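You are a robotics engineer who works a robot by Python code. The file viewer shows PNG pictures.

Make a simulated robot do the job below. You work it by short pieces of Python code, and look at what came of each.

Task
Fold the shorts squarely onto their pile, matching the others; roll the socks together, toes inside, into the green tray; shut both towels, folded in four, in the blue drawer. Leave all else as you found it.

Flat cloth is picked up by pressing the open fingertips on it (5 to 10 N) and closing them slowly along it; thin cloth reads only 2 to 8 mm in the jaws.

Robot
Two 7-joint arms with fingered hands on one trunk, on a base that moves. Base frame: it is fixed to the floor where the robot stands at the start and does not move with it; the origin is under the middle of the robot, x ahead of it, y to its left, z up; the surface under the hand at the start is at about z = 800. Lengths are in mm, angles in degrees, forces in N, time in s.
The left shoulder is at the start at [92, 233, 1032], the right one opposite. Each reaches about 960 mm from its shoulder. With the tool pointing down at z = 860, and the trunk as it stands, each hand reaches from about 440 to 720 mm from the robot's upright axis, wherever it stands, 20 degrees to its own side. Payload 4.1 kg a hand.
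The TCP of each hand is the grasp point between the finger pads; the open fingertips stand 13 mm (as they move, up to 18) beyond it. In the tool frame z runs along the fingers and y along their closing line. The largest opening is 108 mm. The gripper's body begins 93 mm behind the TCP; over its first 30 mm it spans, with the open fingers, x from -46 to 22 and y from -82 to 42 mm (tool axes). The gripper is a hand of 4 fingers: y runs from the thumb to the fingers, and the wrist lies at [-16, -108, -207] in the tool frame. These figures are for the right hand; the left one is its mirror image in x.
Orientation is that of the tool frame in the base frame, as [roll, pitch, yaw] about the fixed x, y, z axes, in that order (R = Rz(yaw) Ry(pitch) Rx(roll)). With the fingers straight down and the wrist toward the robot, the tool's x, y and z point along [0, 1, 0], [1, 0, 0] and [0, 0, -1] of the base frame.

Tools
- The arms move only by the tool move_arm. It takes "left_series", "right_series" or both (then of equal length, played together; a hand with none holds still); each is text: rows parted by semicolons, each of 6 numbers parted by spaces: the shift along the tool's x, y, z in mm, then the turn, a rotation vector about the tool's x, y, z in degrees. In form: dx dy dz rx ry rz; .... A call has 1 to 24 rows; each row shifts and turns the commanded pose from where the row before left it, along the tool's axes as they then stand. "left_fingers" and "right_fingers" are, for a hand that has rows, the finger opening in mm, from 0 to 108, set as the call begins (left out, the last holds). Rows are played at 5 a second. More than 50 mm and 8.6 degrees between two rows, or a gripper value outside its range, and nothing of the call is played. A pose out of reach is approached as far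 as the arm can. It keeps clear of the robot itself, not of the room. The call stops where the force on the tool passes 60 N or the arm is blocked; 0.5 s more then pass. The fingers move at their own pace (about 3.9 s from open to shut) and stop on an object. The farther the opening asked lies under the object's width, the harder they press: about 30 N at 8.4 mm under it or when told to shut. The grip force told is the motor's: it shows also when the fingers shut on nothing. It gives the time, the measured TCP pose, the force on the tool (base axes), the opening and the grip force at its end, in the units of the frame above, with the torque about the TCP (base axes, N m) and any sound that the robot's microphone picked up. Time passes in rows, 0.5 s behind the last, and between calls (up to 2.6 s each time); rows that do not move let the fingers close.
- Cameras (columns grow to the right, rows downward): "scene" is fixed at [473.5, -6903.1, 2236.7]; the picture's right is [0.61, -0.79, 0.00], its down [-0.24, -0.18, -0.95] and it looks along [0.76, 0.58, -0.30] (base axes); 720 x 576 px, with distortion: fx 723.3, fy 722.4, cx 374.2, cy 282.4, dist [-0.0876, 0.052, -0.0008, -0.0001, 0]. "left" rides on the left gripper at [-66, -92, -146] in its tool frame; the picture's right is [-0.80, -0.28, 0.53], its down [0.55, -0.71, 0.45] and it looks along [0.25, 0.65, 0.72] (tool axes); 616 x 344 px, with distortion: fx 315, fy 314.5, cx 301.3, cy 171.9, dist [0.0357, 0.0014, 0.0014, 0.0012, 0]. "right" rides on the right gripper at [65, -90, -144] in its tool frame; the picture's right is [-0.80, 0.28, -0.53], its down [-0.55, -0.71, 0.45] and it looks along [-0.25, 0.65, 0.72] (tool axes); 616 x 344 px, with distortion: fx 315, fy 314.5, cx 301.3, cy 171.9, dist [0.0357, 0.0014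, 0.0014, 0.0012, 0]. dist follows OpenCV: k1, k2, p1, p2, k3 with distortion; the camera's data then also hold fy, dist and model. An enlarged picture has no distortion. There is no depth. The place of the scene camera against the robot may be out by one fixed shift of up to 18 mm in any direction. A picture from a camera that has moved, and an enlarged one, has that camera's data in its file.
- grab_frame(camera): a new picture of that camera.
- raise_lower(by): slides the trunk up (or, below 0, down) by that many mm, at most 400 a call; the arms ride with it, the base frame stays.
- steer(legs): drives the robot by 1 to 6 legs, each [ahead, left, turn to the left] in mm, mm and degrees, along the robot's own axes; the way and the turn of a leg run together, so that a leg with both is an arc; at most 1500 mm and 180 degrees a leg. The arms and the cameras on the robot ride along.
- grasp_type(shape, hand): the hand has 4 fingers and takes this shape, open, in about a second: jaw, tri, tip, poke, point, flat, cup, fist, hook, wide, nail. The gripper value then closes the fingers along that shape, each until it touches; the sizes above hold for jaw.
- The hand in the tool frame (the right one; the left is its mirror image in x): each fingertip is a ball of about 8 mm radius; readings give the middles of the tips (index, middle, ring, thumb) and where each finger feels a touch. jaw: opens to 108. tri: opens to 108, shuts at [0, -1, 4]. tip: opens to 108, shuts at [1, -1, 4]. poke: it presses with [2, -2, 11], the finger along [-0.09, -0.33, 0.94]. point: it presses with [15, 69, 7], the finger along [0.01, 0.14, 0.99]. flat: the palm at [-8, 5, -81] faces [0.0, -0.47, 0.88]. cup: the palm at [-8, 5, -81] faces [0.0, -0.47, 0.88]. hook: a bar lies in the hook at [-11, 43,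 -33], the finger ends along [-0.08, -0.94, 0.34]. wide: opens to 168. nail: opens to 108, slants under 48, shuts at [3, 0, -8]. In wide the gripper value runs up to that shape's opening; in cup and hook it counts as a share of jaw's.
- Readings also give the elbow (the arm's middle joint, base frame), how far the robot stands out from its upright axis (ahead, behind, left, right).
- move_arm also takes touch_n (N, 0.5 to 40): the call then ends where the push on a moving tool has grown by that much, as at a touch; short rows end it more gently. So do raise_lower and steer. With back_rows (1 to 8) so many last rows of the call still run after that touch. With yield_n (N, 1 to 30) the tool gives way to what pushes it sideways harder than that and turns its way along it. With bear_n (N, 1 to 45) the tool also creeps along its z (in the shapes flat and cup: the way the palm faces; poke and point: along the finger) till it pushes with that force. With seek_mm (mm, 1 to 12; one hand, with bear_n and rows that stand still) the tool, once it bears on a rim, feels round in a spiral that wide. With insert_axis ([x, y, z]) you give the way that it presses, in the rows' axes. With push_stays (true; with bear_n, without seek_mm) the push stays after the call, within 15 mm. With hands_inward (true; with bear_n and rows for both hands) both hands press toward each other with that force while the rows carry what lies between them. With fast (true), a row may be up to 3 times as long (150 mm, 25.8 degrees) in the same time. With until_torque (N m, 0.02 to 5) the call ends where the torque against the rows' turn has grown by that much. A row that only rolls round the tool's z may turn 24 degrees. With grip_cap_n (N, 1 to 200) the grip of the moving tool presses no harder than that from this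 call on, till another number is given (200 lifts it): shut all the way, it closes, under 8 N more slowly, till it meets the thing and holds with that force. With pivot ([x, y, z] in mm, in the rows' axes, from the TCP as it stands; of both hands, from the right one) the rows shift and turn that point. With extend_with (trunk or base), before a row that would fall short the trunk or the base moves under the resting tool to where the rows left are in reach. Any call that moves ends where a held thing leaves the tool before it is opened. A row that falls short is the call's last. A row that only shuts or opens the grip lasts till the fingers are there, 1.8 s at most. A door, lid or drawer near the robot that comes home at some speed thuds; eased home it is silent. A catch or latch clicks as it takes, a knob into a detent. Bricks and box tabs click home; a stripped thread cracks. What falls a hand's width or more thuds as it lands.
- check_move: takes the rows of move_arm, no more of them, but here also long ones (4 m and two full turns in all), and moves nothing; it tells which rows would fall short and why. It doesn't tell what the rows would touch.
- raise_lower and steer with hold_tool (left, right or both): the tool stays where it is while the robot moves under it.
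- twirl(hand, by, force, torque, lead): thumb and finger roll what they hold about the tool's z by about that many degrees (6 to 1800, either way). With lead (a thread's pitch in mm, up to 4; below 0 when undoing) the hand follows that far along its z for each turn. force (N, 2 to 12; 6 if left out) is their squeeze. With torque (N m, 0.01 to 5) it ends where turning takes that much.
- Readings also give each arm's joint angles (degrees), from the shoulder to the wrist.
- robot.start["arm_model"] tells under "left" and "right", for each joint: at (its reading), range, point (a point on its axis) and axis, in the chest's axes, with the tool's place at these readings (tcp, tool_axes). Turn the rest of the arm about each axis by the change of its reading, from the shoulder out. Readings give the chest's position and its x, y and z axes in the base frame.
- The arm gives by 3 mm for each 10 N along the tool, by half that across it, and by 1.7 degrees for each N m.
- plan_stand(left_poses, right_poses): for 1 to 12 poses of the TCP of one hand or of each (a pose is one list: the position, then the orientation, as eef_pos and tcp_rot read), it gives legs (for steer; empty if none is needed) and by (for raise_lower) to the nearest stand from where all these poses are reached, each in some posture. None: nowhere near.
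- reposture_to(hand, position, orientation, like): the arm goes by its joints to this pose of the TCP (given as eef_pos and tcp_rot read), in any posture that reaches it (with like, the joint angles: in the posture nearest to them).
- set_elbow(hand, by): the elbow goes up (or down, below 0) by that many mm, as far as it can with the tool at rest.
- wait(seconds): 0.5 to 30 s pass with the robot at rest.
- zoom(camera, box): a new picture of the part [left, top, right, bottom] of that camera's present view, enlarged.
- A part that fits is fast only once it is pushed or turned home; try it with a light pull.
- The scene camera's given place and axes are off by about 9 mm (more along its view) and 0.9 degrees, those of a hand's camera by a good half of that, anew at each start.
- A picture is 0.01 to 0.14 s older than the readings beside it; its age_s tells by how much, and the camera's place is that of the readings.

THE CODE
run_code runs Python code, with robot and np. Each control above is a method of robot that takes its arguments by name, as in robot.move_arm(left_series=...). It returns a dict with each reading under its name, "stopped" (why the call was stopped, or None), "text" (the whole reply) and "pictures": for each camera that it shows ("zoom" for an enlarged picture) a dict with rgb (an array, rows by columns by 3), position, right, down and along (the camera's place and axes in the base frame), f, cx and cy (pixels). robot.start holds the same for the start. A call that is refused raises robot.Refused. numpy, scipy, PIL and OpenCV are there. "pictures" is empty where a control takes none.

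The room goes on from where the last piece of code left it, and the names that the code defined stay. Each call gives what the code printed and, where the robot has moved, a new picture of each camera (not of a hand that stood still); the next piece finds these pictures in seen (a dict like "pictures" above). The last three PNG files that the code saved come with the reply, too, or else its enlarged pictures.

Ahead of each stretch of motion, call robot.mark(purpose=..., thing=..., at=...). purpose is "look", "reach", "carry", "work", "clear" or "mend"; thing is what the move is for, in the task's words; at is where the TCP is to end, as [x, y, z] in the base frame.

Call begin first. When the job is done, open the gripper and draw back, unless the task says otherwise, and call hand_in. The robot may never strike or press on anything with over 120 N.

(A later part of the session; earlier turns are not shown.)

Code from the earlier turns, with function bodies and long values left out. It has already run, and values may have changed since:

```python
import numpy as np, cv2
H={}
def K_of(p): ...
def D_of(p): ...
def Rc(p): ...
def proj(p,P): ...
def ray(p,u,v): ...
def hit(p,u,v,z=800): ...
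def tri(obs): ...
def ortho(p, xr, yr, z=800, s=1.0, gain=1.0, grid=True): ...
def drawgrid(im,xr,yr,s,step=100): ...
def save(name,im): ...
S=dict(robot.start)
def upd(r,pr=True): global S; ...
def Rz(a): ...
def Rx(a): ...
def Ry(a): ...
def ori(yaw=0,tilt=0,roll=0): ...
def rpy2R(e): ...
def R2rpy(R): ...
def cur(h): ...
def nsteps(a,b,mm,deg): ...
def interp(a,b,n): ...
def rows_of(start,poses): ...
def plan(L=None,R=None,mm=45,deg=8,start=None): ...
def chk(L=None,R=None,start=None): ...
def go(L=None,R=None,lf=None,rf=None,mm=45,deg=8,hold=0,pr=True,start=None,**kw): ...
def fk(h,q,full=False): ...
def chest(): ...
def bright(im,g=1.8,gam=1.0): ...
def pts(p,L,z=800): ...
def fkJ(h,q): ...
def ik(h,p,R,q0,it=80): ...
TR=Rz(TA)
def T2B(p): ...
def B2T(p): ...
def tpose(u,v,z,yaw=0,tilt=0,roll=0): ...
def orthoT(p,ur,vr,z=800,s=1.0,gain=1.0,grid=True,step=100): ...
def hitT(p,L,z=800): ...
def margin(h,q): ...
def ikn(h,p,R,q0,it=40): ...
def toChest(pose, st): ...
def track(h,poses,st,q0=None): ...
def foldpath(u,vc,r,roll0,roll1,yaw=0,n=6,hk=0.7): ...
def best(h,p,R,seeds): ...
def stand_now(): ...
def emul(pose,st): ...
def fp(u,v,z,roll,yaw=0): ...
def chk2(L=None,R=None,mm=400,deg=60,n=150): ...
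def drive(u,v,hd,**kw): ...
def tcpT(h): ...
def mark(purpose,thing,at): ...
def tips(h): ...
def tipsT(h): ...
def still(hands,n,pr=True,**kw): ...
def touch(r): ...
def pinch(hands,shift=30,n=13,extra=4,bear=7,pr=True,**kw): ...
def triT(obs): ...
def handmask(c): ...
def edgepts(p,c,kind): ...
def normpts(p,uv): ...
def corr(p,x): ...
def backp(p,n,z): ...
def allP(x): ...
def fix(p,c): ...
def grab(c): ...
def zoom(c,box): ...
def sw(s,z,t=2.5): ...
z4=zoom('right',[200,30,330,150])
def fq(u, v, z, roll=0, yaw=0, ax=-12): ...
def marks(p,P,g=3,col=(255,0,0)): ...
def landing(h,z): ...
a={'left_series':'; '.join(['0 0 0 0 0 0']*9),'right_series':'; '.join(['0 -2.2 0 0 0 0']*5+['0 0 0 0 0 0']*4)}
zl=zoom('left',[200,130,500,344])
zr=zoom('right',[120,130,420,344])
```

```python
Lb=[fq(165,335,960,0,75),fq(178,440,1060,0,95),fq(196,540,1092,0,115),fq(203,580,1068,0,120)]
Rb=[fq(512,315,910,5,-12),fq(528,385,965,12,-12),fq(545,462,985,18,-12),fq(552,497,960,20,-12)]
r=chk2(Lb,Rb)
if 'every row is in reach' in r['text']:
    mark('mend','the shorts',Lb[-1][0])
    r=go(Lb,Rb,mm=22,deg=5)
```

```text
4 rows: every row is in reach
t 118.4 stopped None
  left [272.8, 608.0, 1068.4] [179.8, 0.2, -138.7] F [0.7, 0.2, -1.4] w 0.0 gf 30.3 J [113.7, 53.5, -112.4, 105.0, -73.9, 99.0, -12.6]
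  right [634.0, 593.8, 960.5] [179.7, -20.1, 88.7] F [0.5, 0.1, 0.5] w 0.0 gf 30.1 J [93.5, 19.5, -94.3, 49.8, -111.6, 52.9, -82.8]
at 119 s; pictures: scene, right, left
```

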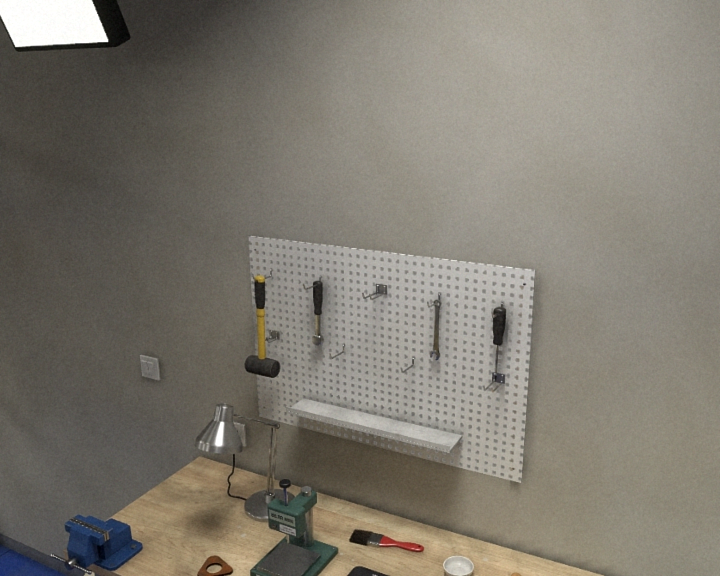

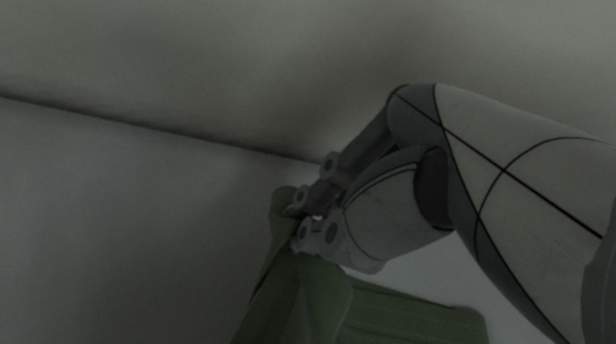

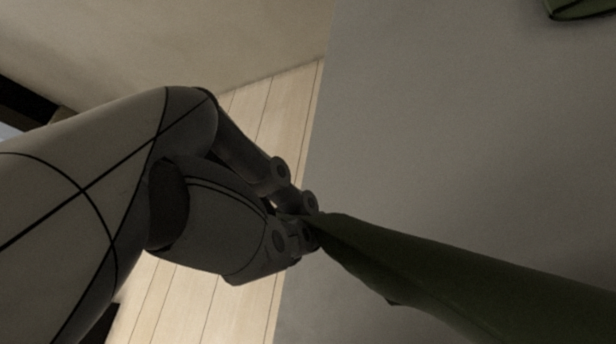

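```python
print(hitT(grab('right'),[(484,313),(352,277)],805))
bv=np.array([0.208,0.978])
def sp(c,s,h,roll,yaw): q=np.array(c)-s*bv; return fq(q[0],q[1],808+h,roll,yaw)
cl=(196,535); cr=(546,462)
Lf=[sp(cl,0,262,0,122),sp(cl,100,215,3,127),sp(cl,200,135,8,133),sp(cl,272,62,12,140),sp(cl,300,30,15,143)]
Rf=[sp(cr,0,158,20,-12),sp(cr,60,132,20,-12),sp(cr,118,86,18,-12),sp(cr,158,45,15,-12),sp(cr,172,26,12,-12)]
r=chk2(Lf,Rf)
if 'every row is in reach' in r['text']:
    mark('mend','the shorts',Lf[-1][0])
    r=go(Lf,Rf,mm=18,deg=5)
```

```text
[[575.3 262.1 805. ]
 [589.7 413.1 805. ]]
    5 rows: every row is in reach
t 123.5 stopped None
  left [273.5, 412.5, 983.9] [176.6, 4.1, -129.2] F [1.8, 0.2, -2.7] w 0.0 gf 30.1 J [109.8, 23.2, -110.0, 100.2, -60.8, 91.9, 20.2]
  right [633.1, 467.6, 916.4] [-179.8, -19.1, 89.1] F [1.8, 0.7, -0.9] w 0.0 gf 30.1 J [91.0, 36.2, -99.5, 74.9, -120.7, 50.9, -70.3]
t 126.9 stopped None
  left [271.0, 260.6, 839.6] [173.4, 13.1, -116.7] F [2.2, 0.7, -1.5] w 0.0 gf 30.1 J [91.9, -6.5, -107.8, 71.8, -63.9, 96.6, 42.4]
  right [631.9, 385.1, 834.0] [-179.9, -12.0, 89.4] F [0.9, 0.6, 1.4] w 0.0 gf 29.9 J [85.8, 39.2, -104.5, 79.2, -127.2, 51.0, -68.1]
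at 127 s; pictures: scene, right, left
```

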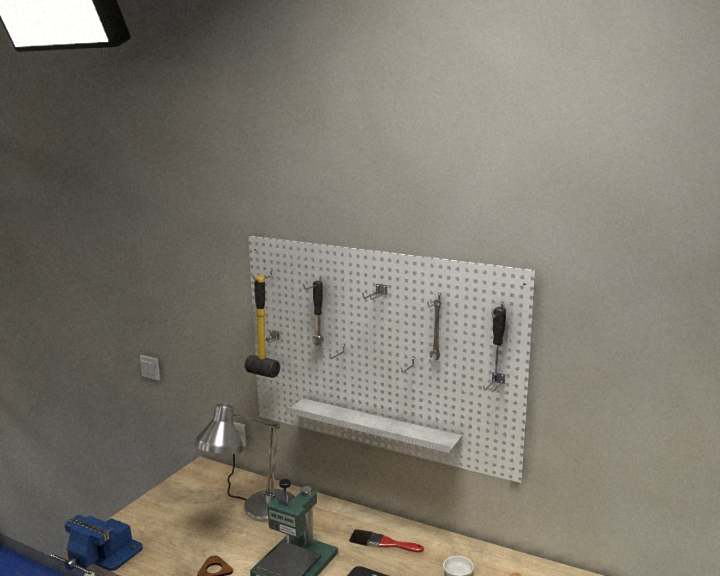

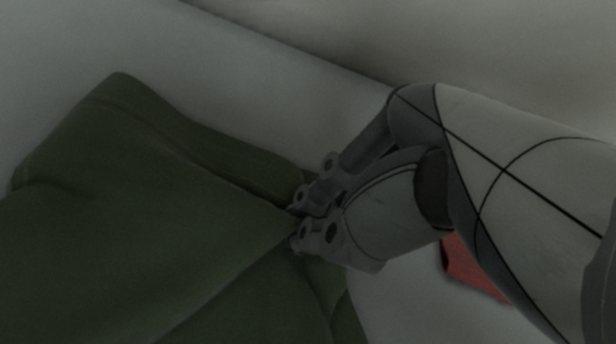

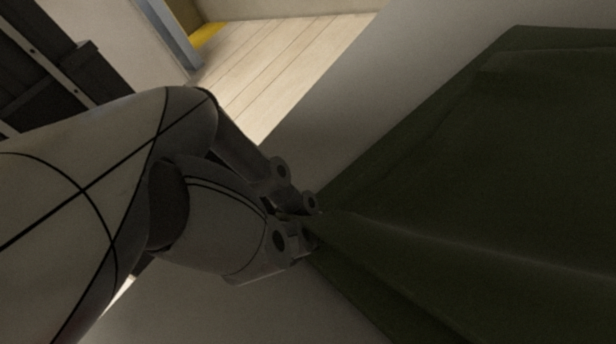

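```python
H['l13']=grab('left'); H['r13']=grab('right')
a=orthoT(H['l13'],(40,340),(170,560),z=806,s=1.6,gain=4.2,step=50); b=orthoT(H['r13'],(350,650),(170,560),z=808,s=1.6,gain=3.3,step=50)
save('a.png',np.vstack([b,a]))
```

```text
at 127 s; pictures: a.png
```

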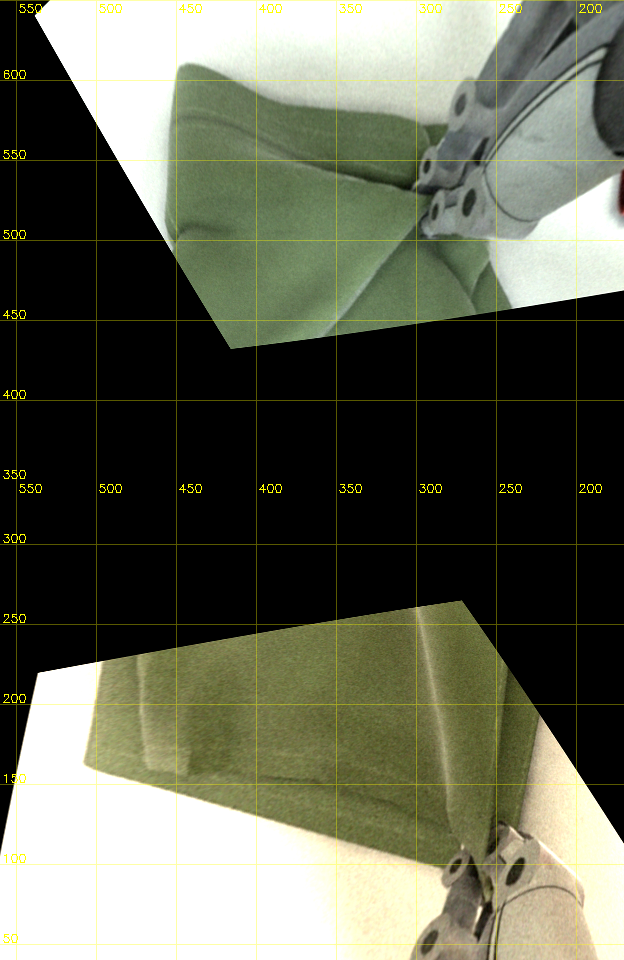

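```python
mark('mend','the shorts',T2B([113,236,824]))
r=go([fq(113,234,826,8,143)],[fq(508,286,823,5,-12)],mm=8,pr=False)
mark('clear','the shorts',T2B([113,236,900]))
r=go([fq(113,234,828,8,143),fq(113,240,900,5,140)],[fq(510,286,825,5,-12),fq(510,286,900,5,-12)],lf=50,rf=50,mm=[0.25,20],pr=False)
L3=[tpose(170,400,1040,90,-5),tpose(290,540,1180,5,-28)]
R3=[tpose(440,220,1030,0,-10),tpose(300,190,1180,12,-28)]
r=chk2(L3,R3)
mark('look','the shorts',L3[-1][0])
r=go(L3,R3)
H['r14']=grab('right'); H['l14']=grab('left')
ur=(40,660); vr=(150,590)
save('a.png',np.hstack([orthoT(H['l14'],ur,vr,z=808,s=1.3,gain=3.2,step=50),orthoT(H['r14'],ur,vr,z=808,s=1.3,gain=2.8,step=50)]))
```

```text
3 rows: every row is in reach
t 137.2 stopped None
  left [367.6, 586.4, 1179.2] [-152.0, 0.2, 106.0] F [1.3, -0.6, -1.0] w 48.7 gf 0.0 J [100.6, 61.3, -79.0, 87.2, -76.4, 88.7, -142.4]
  right [444.0, 245.6, 1179.3] [-152.0, 0.4, 112.9] F [0.7, -0.5, 0.3] w 49.3 gf 0.1 J [113.6, 70.3, -94.8, 104.6, -70.2, 81.4, -123.3]
at 137 s; pictures: scene, right, left, a.png
```

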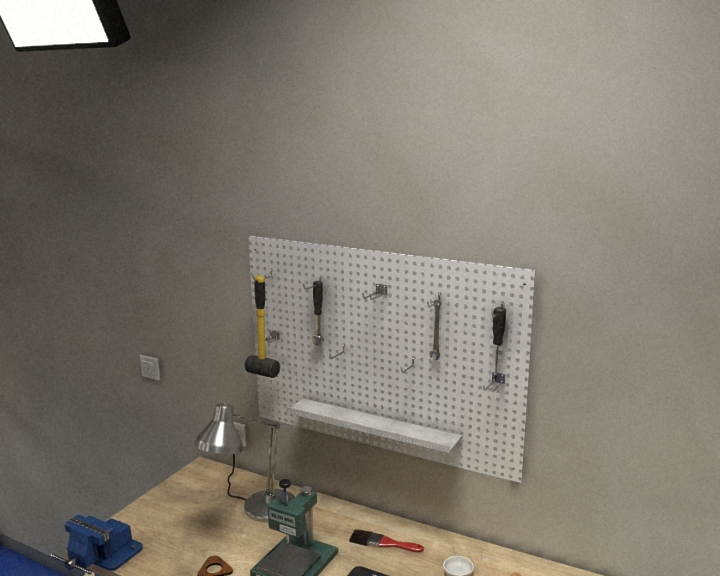

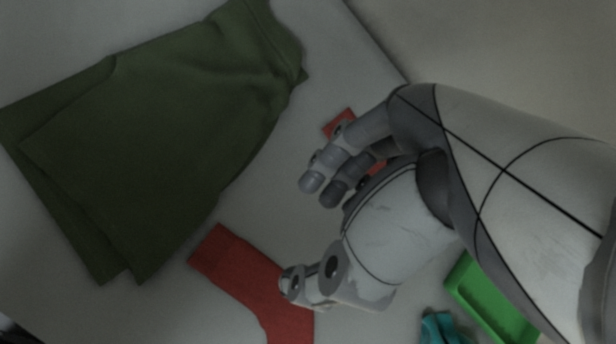

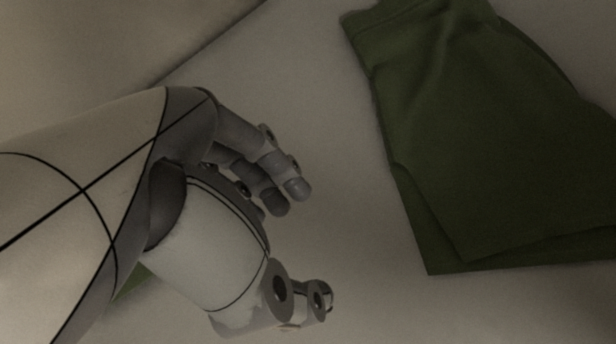

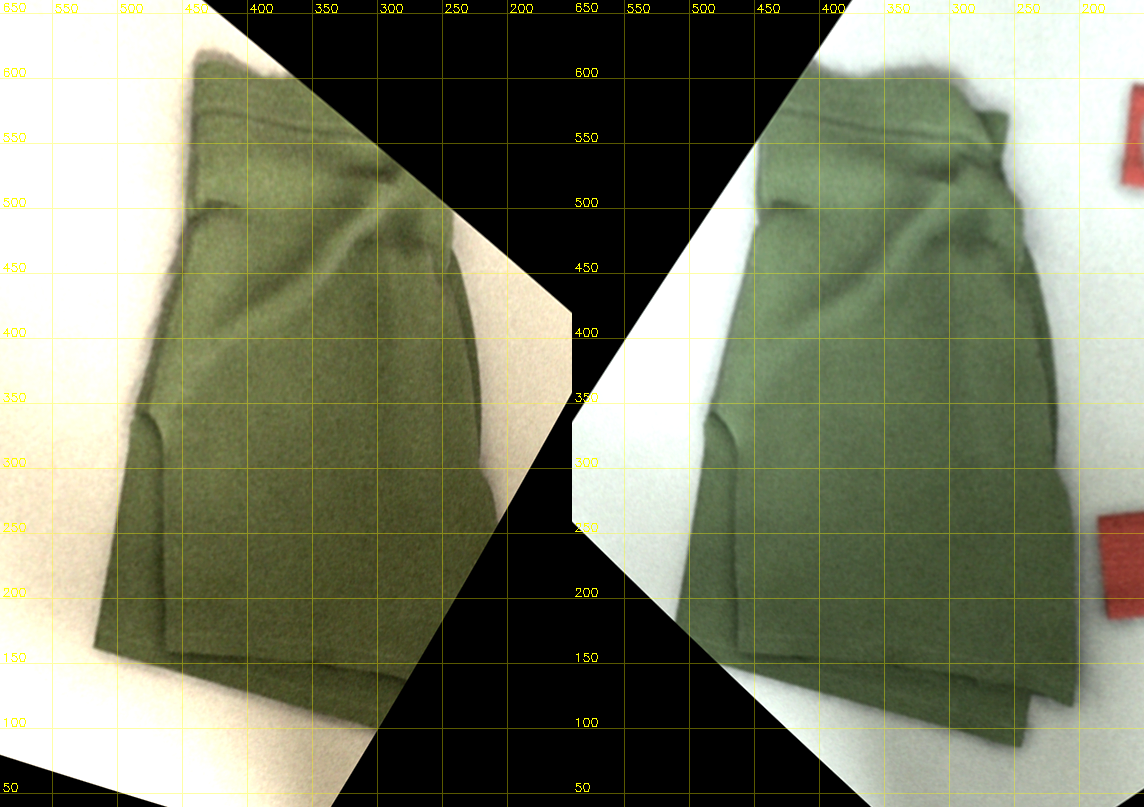

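```python
def crop(p,box,s=5,g=3):
    im=bright(p['rgb'],g)[box[1]:box[3],box[0]:box[2]]
    return cv2.resize(im,None,fx=s,fy=s,interpolation=cv2.INTER_CUBIC)
a=crop(H['r7'],(0,160,80,270),5,2.6); b=crop(H['r8'],(40,200,160,310),5,2.6)
save('a.png',np.hstack([a,b]))
save('b.png',orthoT(H['pile_z'],(320,680),(900,1300),z=825,s=1.8,gain=2.8,step=50))
```

```text
at 137 s; pictures: a.png, b.png
```

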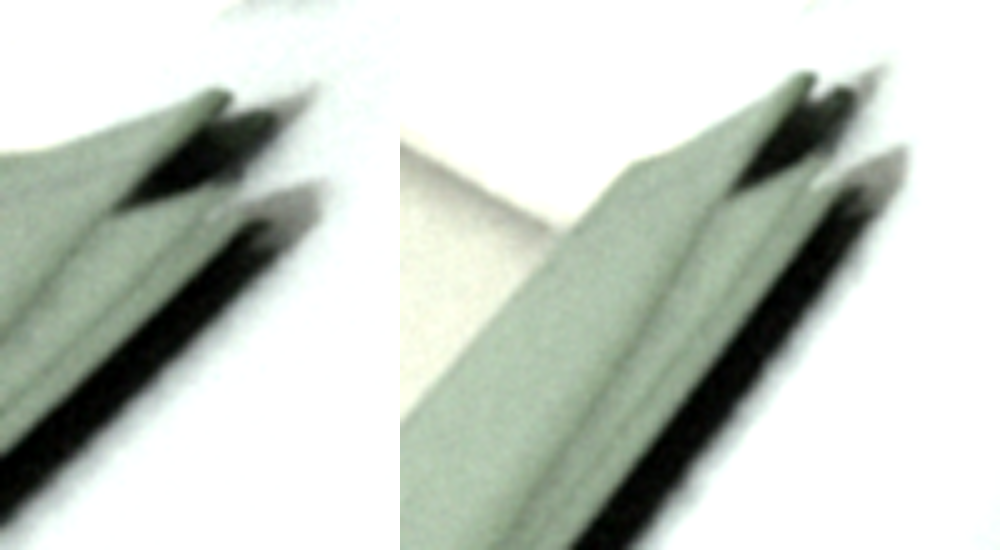

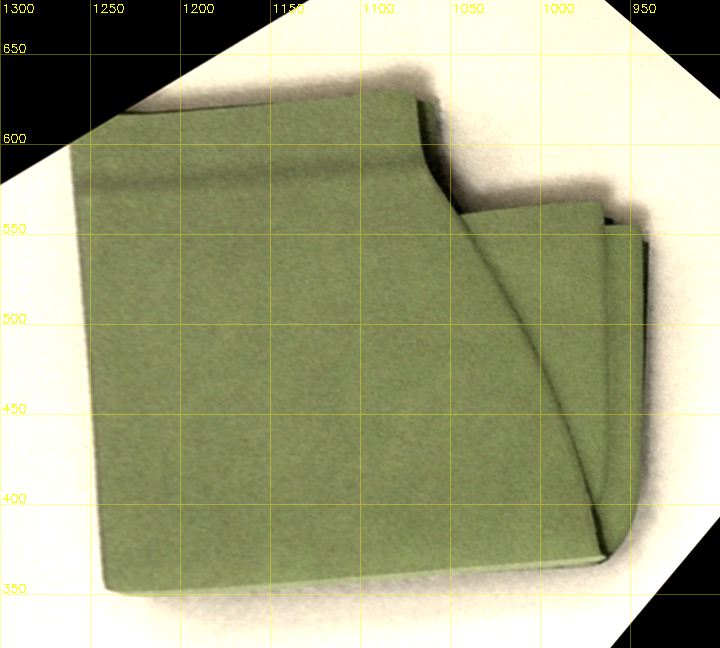

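```python
P=H['pile_z']
triT([(P,456,69),(H['r7'],45,178.5),(H['r8'],121.5,215)])
triT([(P,479,173),(H['r7'],47,197),(H['r8'],124,231.5)])
triT([(P,483,197),(H['r7'],52,203.5),(H['r8'],129,236)])
triT([(P,114,159),(H['l13'],616,0)]) if False else None
im=crop(H['l9'],(0,0,616,344),1)
for k in('r5','r6'):
    pass
print([ (k,proj(H[k],T2B([370,962,825])).round()) for k in H if k[0] in 'lr' and k[1].isdigit()])
```

```text
[ 624.  1067.2  825.8] [array([-1.4,  1. ]), array([-0.3, -0.1]), array([ 0.5, -0.5])]
[566.5 966.1 823.8] [array([-1. ,  0.7]), array([-1. ,  0.1]), array([ 1.1, -0.6])]
[557.9 949.2 815.8] [array([-0. ,  0.1]), array([-1.1, -0.3]), array([0.9, 0.1])]
[('l0', array([[-788., 1267.]])), ('r0', array([[-10000., -10000.]])), ('l1', array([[-23., 717.]])), ('r1', array([[-26321200.,  -9025203.]])), ('l2', array([[210., 216.]])), ('r2', array([[-310., -427.]])), ('l3', array([[437., 136.]])), ('r3', array([[ -839., -1152.]])), ('l4', array([[791., 640.]])), ('r4', array([[ 237., -100.]])), ('l5', array([[114985., 118733.]])), ('r5', array([[-1225.,   338.]])), ('l6', array([[14457.,  4525.]])), ('r6', array([[-1541.,   -92.]])), ('l7', array([[5169., 3366.]])), ('r7', array([[-85., 315.]])), ('l8', array([[2349., 1702.]])), ('r8', array([[ 26., 355.]])), ('l9', array([[192., 190.]])), ('r9', array([[ -77., -228.]])), ('l10', array([[193., 190.]])), ('l11', array([[192., 190.]])), ('r12', array([[-237., -317.]])), ('l12', array([[192., 190.]])), ('l13', array([[1068., -363.]])), ('r13', array([[-10000., -10000.]])), ('r14', array([[-251., -330.]])), ('l14', array([[169., 265.]]))]
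at 137 s; pictures: none, as the robot has not moved
```

```python
za=zoom('right',[215,20,335,140]); zb=zoom('left',[400,0,540,90]); zc=zoom('right',[80,190,230,300])
a=orthoT(za,(430,630),(220,420),z=810,s=2.6,gain=2.9,step=50); b=orthoT(zb,(430,630),(220,420),z=810,s=2.6,gain=3.3,step=50)
save('a.png',np.hstack([b,a])); save('b.png',orthoT(zc,(60,320),(170,370),z=804,s=2.2,gain=3.2,step=50))
```

```text
at 137 s; pictures: a.png, b.png
```

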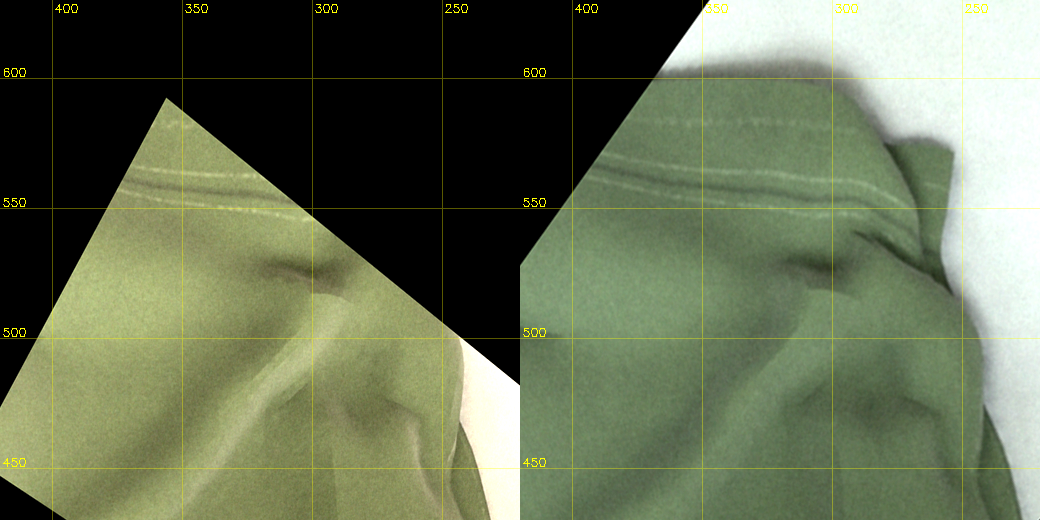

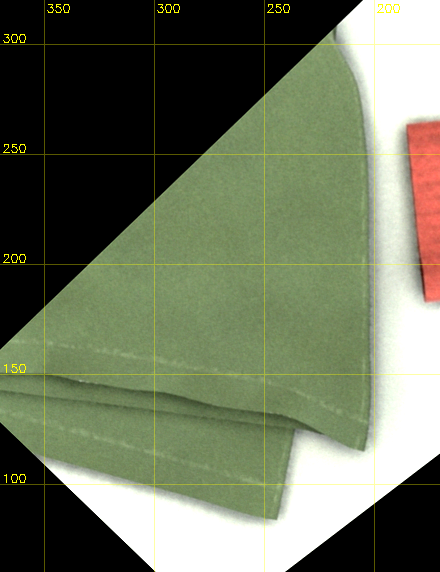

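```python
bv=np.array([0.24,0.971]); cl=(234,528); cr=(593,443)
def sp(c,s,h,roll,yaw): q=np.array(c)-s*bv; return fq(q[0],q[1],808+h,roll,yaw,-14)
Lh=[tpose(220,400,1050,90,-5),tpose(167,215,850,180)]; Rh=[tpose(450,220,1030,-10,-10),tpose(560,287,855,-38)]
Lb=[sp(cl,270,70,0,178),sp(cl,205,185,0,172),sp(cl,105,262,0,168),sp(cl,0,285,0,166),sp(cl,-45,255,0,166)]
Rb=[sp(cr,150,45,3,-35),sp(cr,115,108,8,-28),sp(cr,60,148,14,-22),sp(cr,0,162,20,-18),sp(cr,-35,140,22,-18)]
Lf=[sp(cl,0,255,0,166),sp(cl,100,205,0,166),sp(cl,195,125,0,166),sp(cl,265,55,0,168),sp(cl,292,22,0,170)]
Rf=[sp(cr,0,146,22,-18),sp(cr,55,120,20,-22),sp(cr,108,78,16,-28),sp(cr,146,40,10,-33),sp(cr,160,20,5,-36)]
for st in [stand_now(),(-215,190,15,1221)]:
    r=chk2([emul(p,st) for p in Lh+Lb+Lf],[emul(p,st) for p in Rh+Rb+Rf],n=200)
```

```text
14 rows: every row is in reach
    14 rows: every row is in reach
at 137 s; pictures: scene
```

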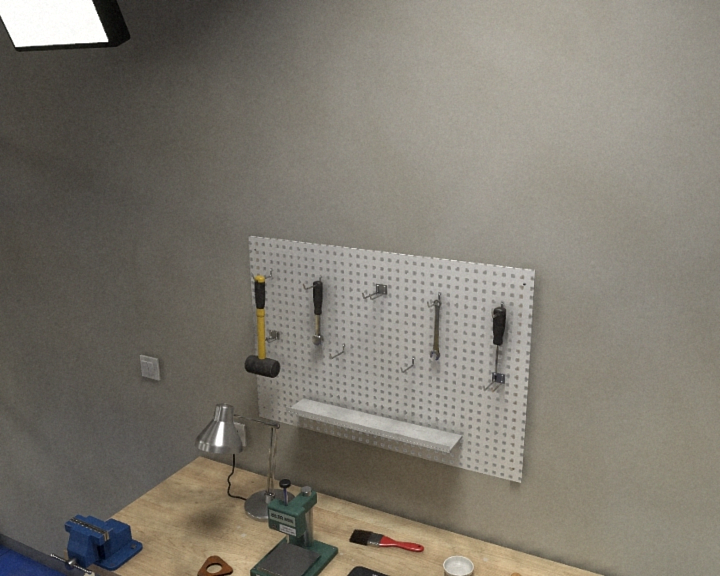

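```python
mark('mend','the shorts',Lh[-1][0])
r=go(Lh,Rh,lf=56,rf=46,pr=False)
print(tipsT('left'),tipsT('right'))
zl=zoom('left',[230,150,450,344]); zr=zoom('right',[170,150,390,344])
save('a.png',np.vstack([marks(zl,landing('left',806),4),marks(zr,landing('right',812),3)]))
```

```text
[[132.1 222.6 846. ]
 [131.3 205.4 845. ]
 [130.7 187.5 848.9]
 [203.1 211.9 846. ]] [[587.8 276.1 849.9]
 [577.8 260.5 850.2]
 [567.5 245.6 853.5]
 [533.  303.8 851.1]]
at 142 s; pictures: scene, right, left, a.png
```

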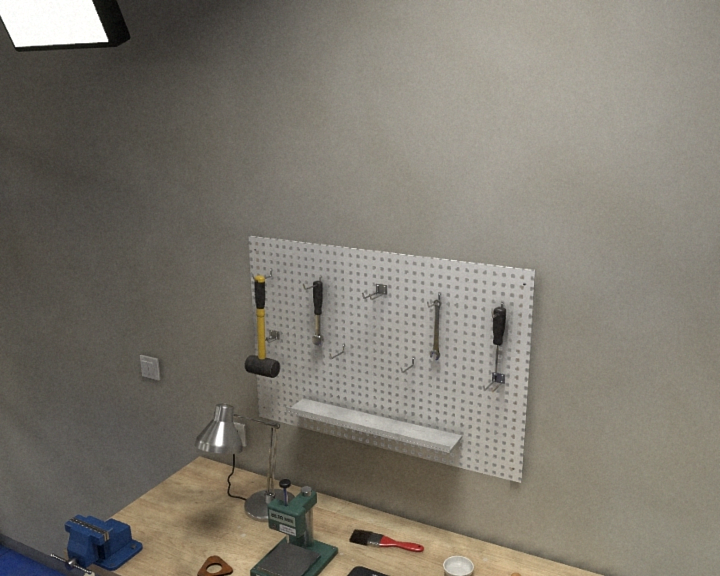

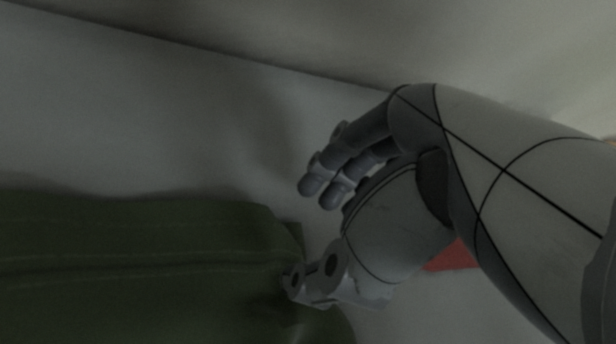

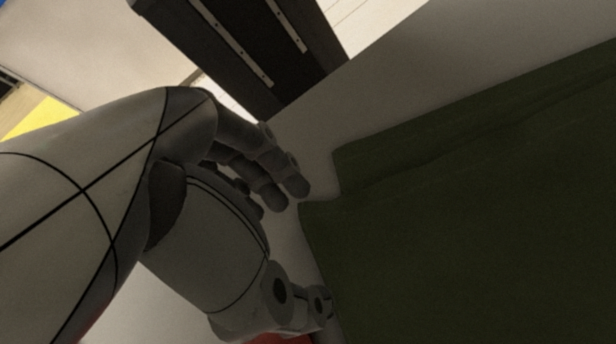

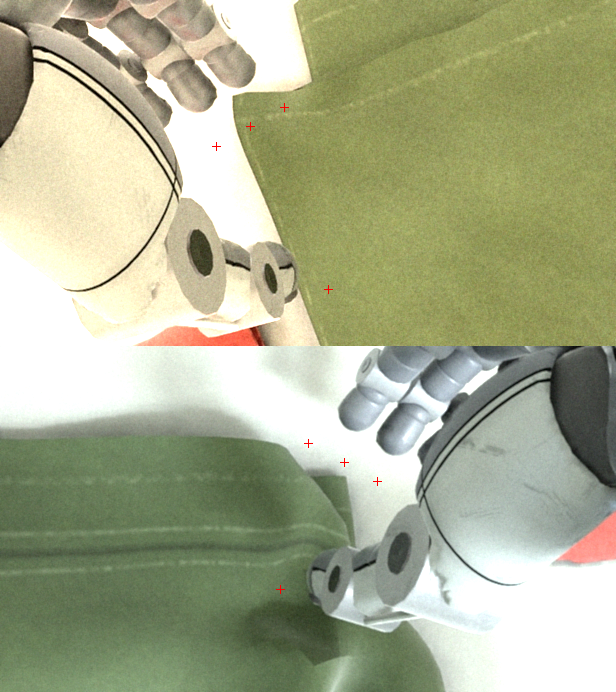

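```python
mark('mend','the shorts',T2B([167,216,815]))
r=go([tpose(167,216,815.5,180)],[tpose(560,288,818.5,-38)],mm=9,pr=False)
print(tipsT('right'),S['right_contact_force'],S['left_contact_force'])
r=upd(robot.move_arm(right_series='; '.join(['0 -2.2 0 0 0 0']*7+['0 0 0 0 0 0']*3),right_fingers=0),False)
r=still(['left'],6,pr=False,bear_n=7); print(tipsT('left'),S['left_contact_force'])
r=pinch(['left'],shift=-5,n=10,extra=3)
r=go([Lb[0]],[Rb[0]],mm=12)
zl=zoom('left',[200,130,500,344]); zr=zoom('right',[120,130,420,344])
save('a.png',np.vstack([bright(zl['rgb'],4),bright(zr['rgb'],3)]))
```

```text
[[589.3 276.8 815.2]
 [579.2 261.2 815.3]
 [568.7 246.4 818.5]
 [534.6 304.8 816. ]] [0.3, -0.6, 1.6] [1.7, -1.7, 2.1]
[[131.1 223.8 810.2]
 [131.4 205.9 809.8]
 [130.5 187.9 814.1]
 [203.  212.1 810.9]] [0.9, -1.1, 4.9]
t 154.0 stopped None
  left [304.5, 243.0, 814.8] [-179.7, -0.4, -79.0] F [3.8, 2.4, 7.7] w 0.0 gf 29.8 J [83.8, 5.4, -104.3, 71.9, -55.0, 76.0, 55.0]
  right [667.5, 397.1, 820.1] [179.9, -0.3, 62.8] F [2.1, -0.9, 1.8] w 0.0 gf 30.4 J [86.4, 21.8, -108.9, 48.5, -106.4, 68.1, -71.5]
t 155.9 stopped None
  left [301.1, 294.2, 875.9] [179.8, 0.2, -80.9] F [1.4, -0.4, -2.1] w 0.0 gf 29.8 J [88.3, 14.5, -101.9, 81.1, -53.9, 79.9, 54.9]
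  right [676.2, 398.7, 852.7] [-178.7, -2.7, 65.9] F [0.3, 0.4, 0.6] w 0.0 gf 29.6 J [88.9, 26.4, -107.7, 53.7, -106.1, 65.8, -73.1]
at 156 s; pictures: scene, right, left, a.png
```

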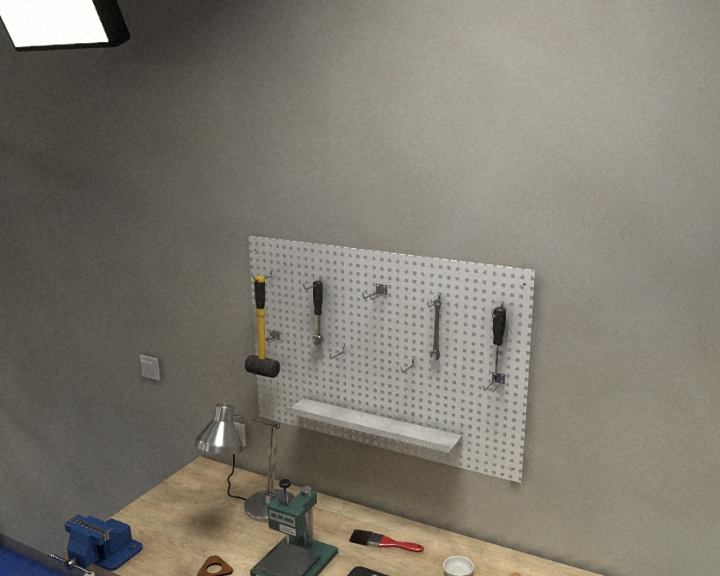

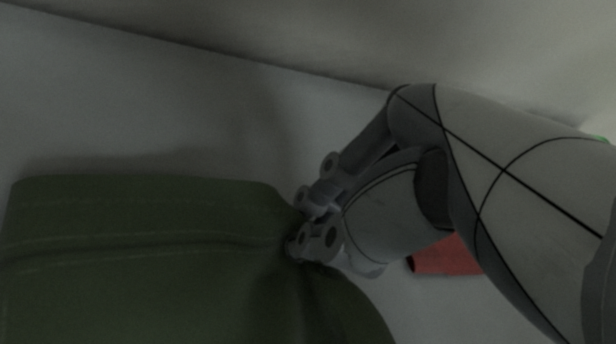

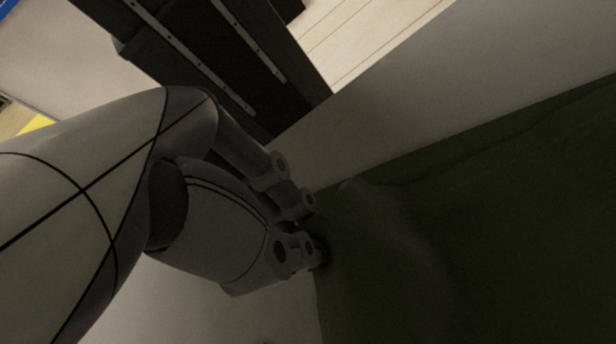

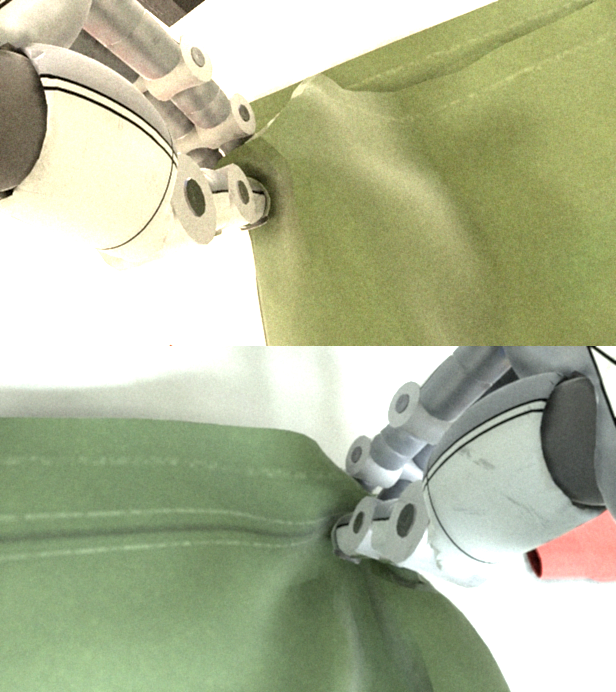

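```python
mark('mend','the shorts',Lb[-1][0])
r=go(Lb[1:],Rb[1:],mm=22,deg=5,pr=False)
print(tcpT('left'),tcpT('right'))
pl=grab('left'); pr_=grab('right')
print(proj(pr_,T2B([572,255,805])),proj(pl,T2B([85,245,803])),proj(pl,T2B([160,517,803])))
```

```text
[ 245.6  570.4 1062.3] [600.2 476.3 947.4]
[[500.76780305 335.75479961]] [[196.73607462 358.452646  ]] [[345.64841392 276.93928464]]
at 163 s; pictures: scene, right, left
```

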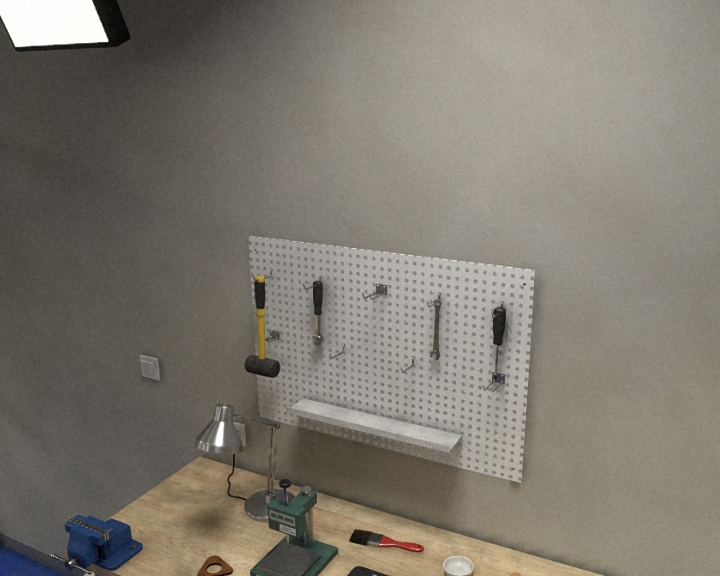

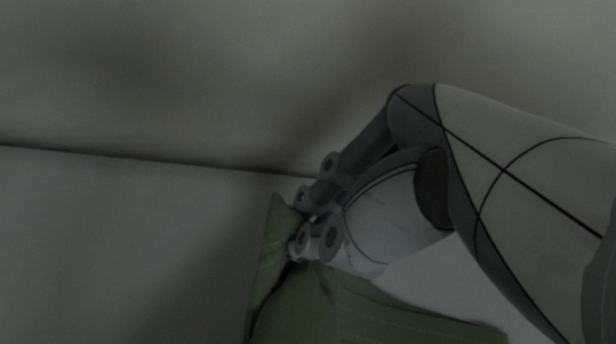

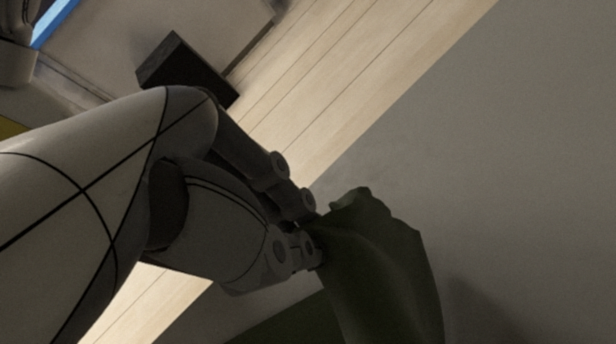

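```python
mark('mend','the shorts',Lf[-2][0])
r=go(Lf[:-1]+[sp(cl,280,35,0,169)],Rf,mm=18,deg=5,pr=False)
print(tcpT('left'),tcpT('right'))
H['l15']=grab('left'); H['r15']=grab('right')
a=orthoT(H['l15'],(40,340),(170,560),z=806,s=1.6,gain=4.2,step=50); b=orthoT(H['r15'],(450,650),(170,560),z=808,s=1.6,gain=3.3,step=50)
save('a.png',np.vstack([b,a]))
```

```text
[166.7 255.1 844.5] [554.5 286.7 828.2]
at 171 s; pictures: scene, right, left, a.png
```

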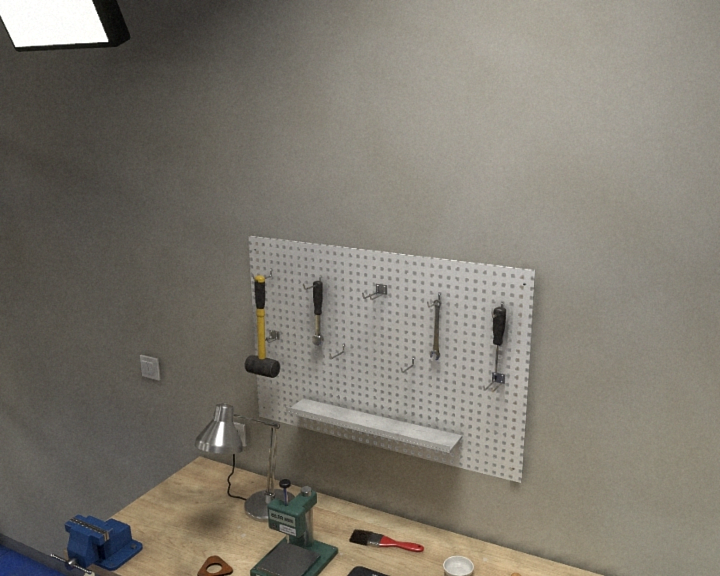

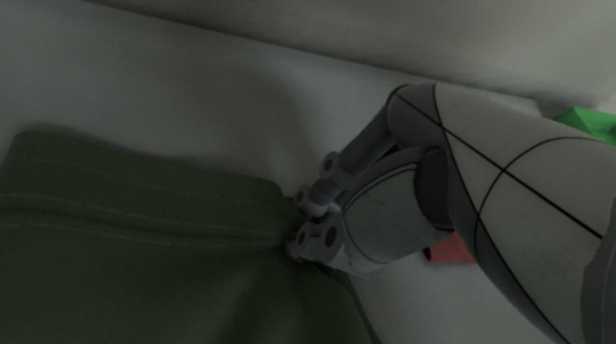

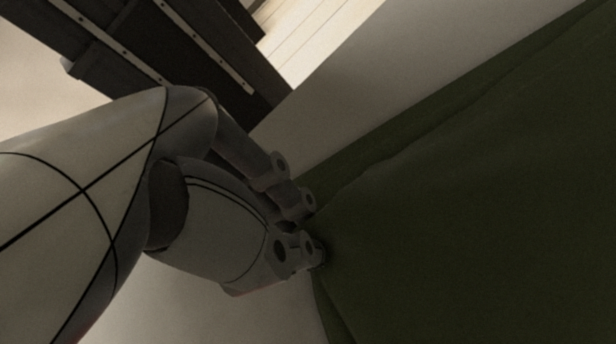

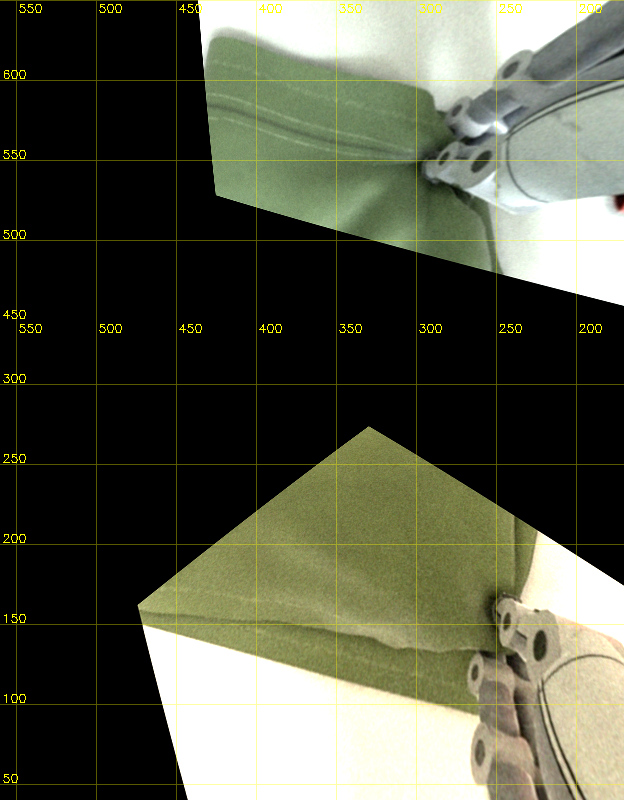

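```python
mark('mend','the shorts',T2B([158,244,824]))
r=go([fq(158,244,824,0,170)],[fq(554,284,823,3,-36)],mm=8,pr=False)
mark('clear','the shorts',T2B([150,250,900]))
r=go([fq(142,247,825,0,170),fq(140,255,900,0,165)],[fq(566,275,824,3,-36),fq(560,275,900,3,-34)],lf=52,rf=46,mm=[2.2,20],pr=False)
L3=[tpose(180,400,1030,90,-5),tpose(290,540,1150,-5,-28)]
R3=[tpose(460,220,1020,-10,-10),tpose(300,200,1150,5,-28)]
r=chk2(L3,R3)
mark('look','the shorts',L3[-1][0])
r=go(L3,R3,pr=False)
H['r16']=grab('right'); H['l16']=grab('left')
ur=(40,660); vr=(150,590)
save('a.png',np.hstack([orthoT(H['l16'],ur,vr,z=808,s=1.3,gain=3.2,step=50),orthoT(H['r16'],ur,vr,z=808,s=1.3,gain=2.8,step=50)]))
```

```text
4 rows: every row is in reach
at 180 s; pictures: scene, right, left, a.png
```

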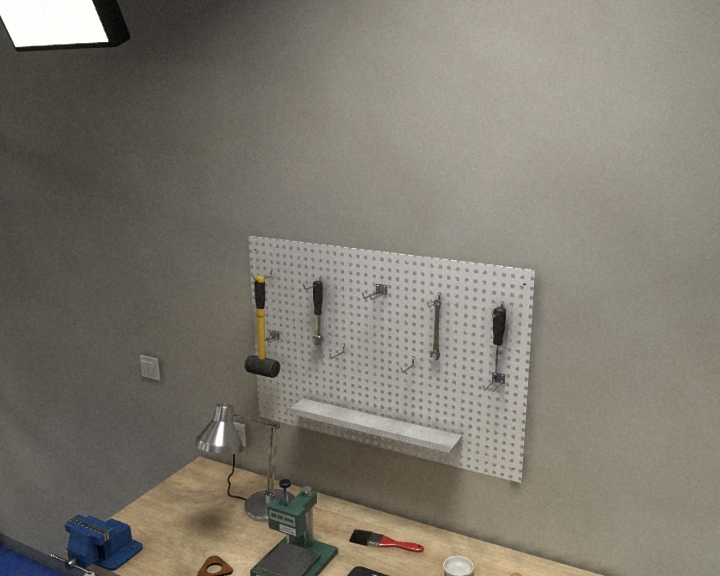

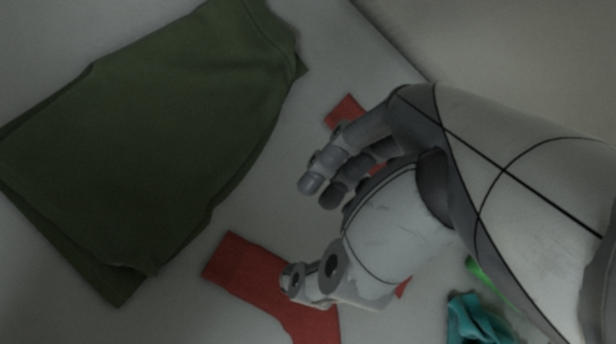

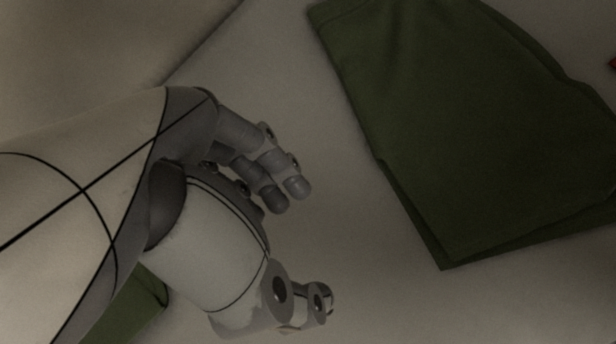

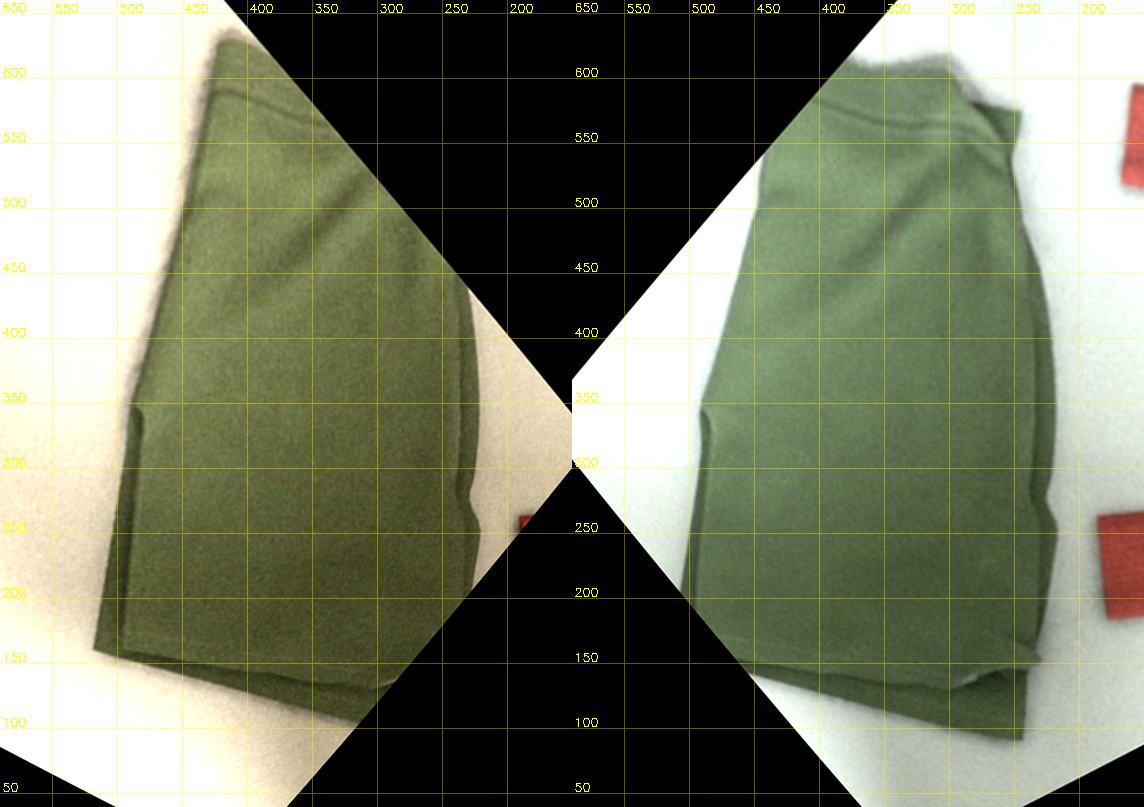

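```python
def hitU(p,u,v,U):
    d=ray(p,u,v)@TR; o=B2T(p['position']); return (o+d*(U-o[0])/d[0]).round()
print(hitU(H['l2'],0,43,757),hitU(H['l2'],110,104,757),hitU(H['r8'],0,208,757),hitU(H['r8'],70,244,757),hitU(H['l3'],400,5,757))
print(hitT(H['l3'],[(100,318),(137,262)],0), hitT(H['l7'],[(582,0),(606,200)],0) , hitT(H['l8'],[(582,0)],0))
av=np.array([0.969,-0.247]); bv=np.array([0.247,0.969]); o=np.array([91,243.])+207*av
gl=o+268*bv; gr=o+68*bv; print(gl,gr)
ap=np.array([np.cos(np.radians(3.7)),np.sin(np.radians(3.7))]); bp=np.array([-ap[1],ap[0]]); po=np.array([352,1242.])
def pp(a,t,z,tilt): q=po+a*ap-t*bp; return tpose(q[0],q[1],z,3.7,tilt)
sA=(-225,497,-14.3,1221); sB=(-205,1073,3.7,1221)
L=[emul(tpose(*gl,900,-14.3),sA),emul(tpose(*gl,815,-14.3),sA),emul(tpose(*gl,1110,-14.3),sA)]+[emul(x,sB) for x in(pp(240,33,1090,0),pp(225,33,1000,5),pp(120,33,920,25),pp(30,33,848,50),pp(-30,33,900,45))]
R=[emul(tpose(*gr,900,-14.3),sA),emul(tpose(*gr,815,-14.3),sA),emul(tpose(*gr,1110,-14.3),sA)]+[emul(x,sB) for x in(pp(240,233,1090,0),pp(225,233,1000,5),pp(120,233,920,25),pp(30,233,848,50),pp(-30,233,900,45))]
r=chk2(L,R,n=300)
```

```text
[ 757. 2032. 1218.] [ 757. 2035.  787.] [ 757. 2062.  999.] [ 757. 2025.  728.] [ 757. 2055.  241.]
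[[-2038.   1698.7     0. ]
 [-1640.3  1921.7     0. ]] [[-1521.1  1427.3     0. ]
 [ -432.4  1402.5     0. ]] [[-1601.   1635.6     0. ]]
[357.779 451.563] [308.379 257.763]
    8 rows: every row is in reach
at 180 s; pictures: scene
```

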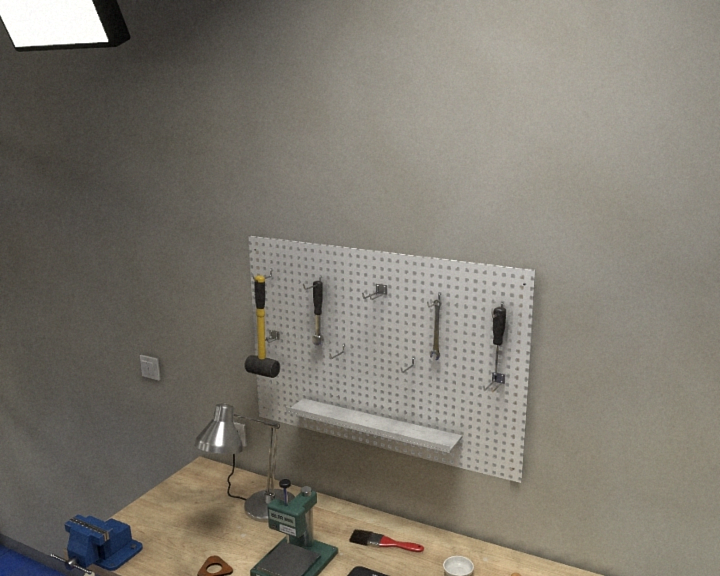

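```python
mark('reach','the shorts',T2B([*gr,820]))
r=drive(-225,497,-14.3)
L=[tpose(*gl,860,-14.3),tpose(*gl,820,-14.3)]; R=[tpose(*gr,860,-14.3),tpose(*gr,820,-14.3)]
r=chk2(L,R)
if 'every row is in reach' in r['text']:
    r=go(L,R,lf=76,rf=76,mm=[45,14],pr=False)
    r=still(['left','right'],8,bear_n=8); touch(r)
    print(tipsT('left'),tipsT('right'))
```

```text
drive None [-225.4  503.4  -13.9 1220.9]
    2 rows: every row is in reach
t 186.8 stopped None
  left [450.9, 510.8, 816.4] [179.7, -0.1, 86.7] F [0.6, -1.0, 7.7] w 75.3 gf 0.0 J [77.1, 43.6, -94.6, 106.6, -142.4, 65.9, -82.5]
  right [439.6, 310.8, 815.5] [179.8, 0.0, 86.7] F [0.4, -1.6, 8.0] w 76.7 gf 0.1 J [85.8, 41.9, -106.4, 106.8, -141.0, 60.4, -72.8]
['left_mean force: [0.71, -0.81, 5.91]', 'right_mean force: [0.51, -0.81, 5.34]']
[[399.5 431.6 813. ]
 [403.5 449.3 813. ]
 [407.8 465.6 816.2]
 [314.  467.4 813.2]] [[355.6 254.1 812.2]
 [350.6 235.7 811.9]
 [346.5 217.8 814.9]
 [262.3 263.9 811.9]]
at 187 s; pictures: scene, right, left
```

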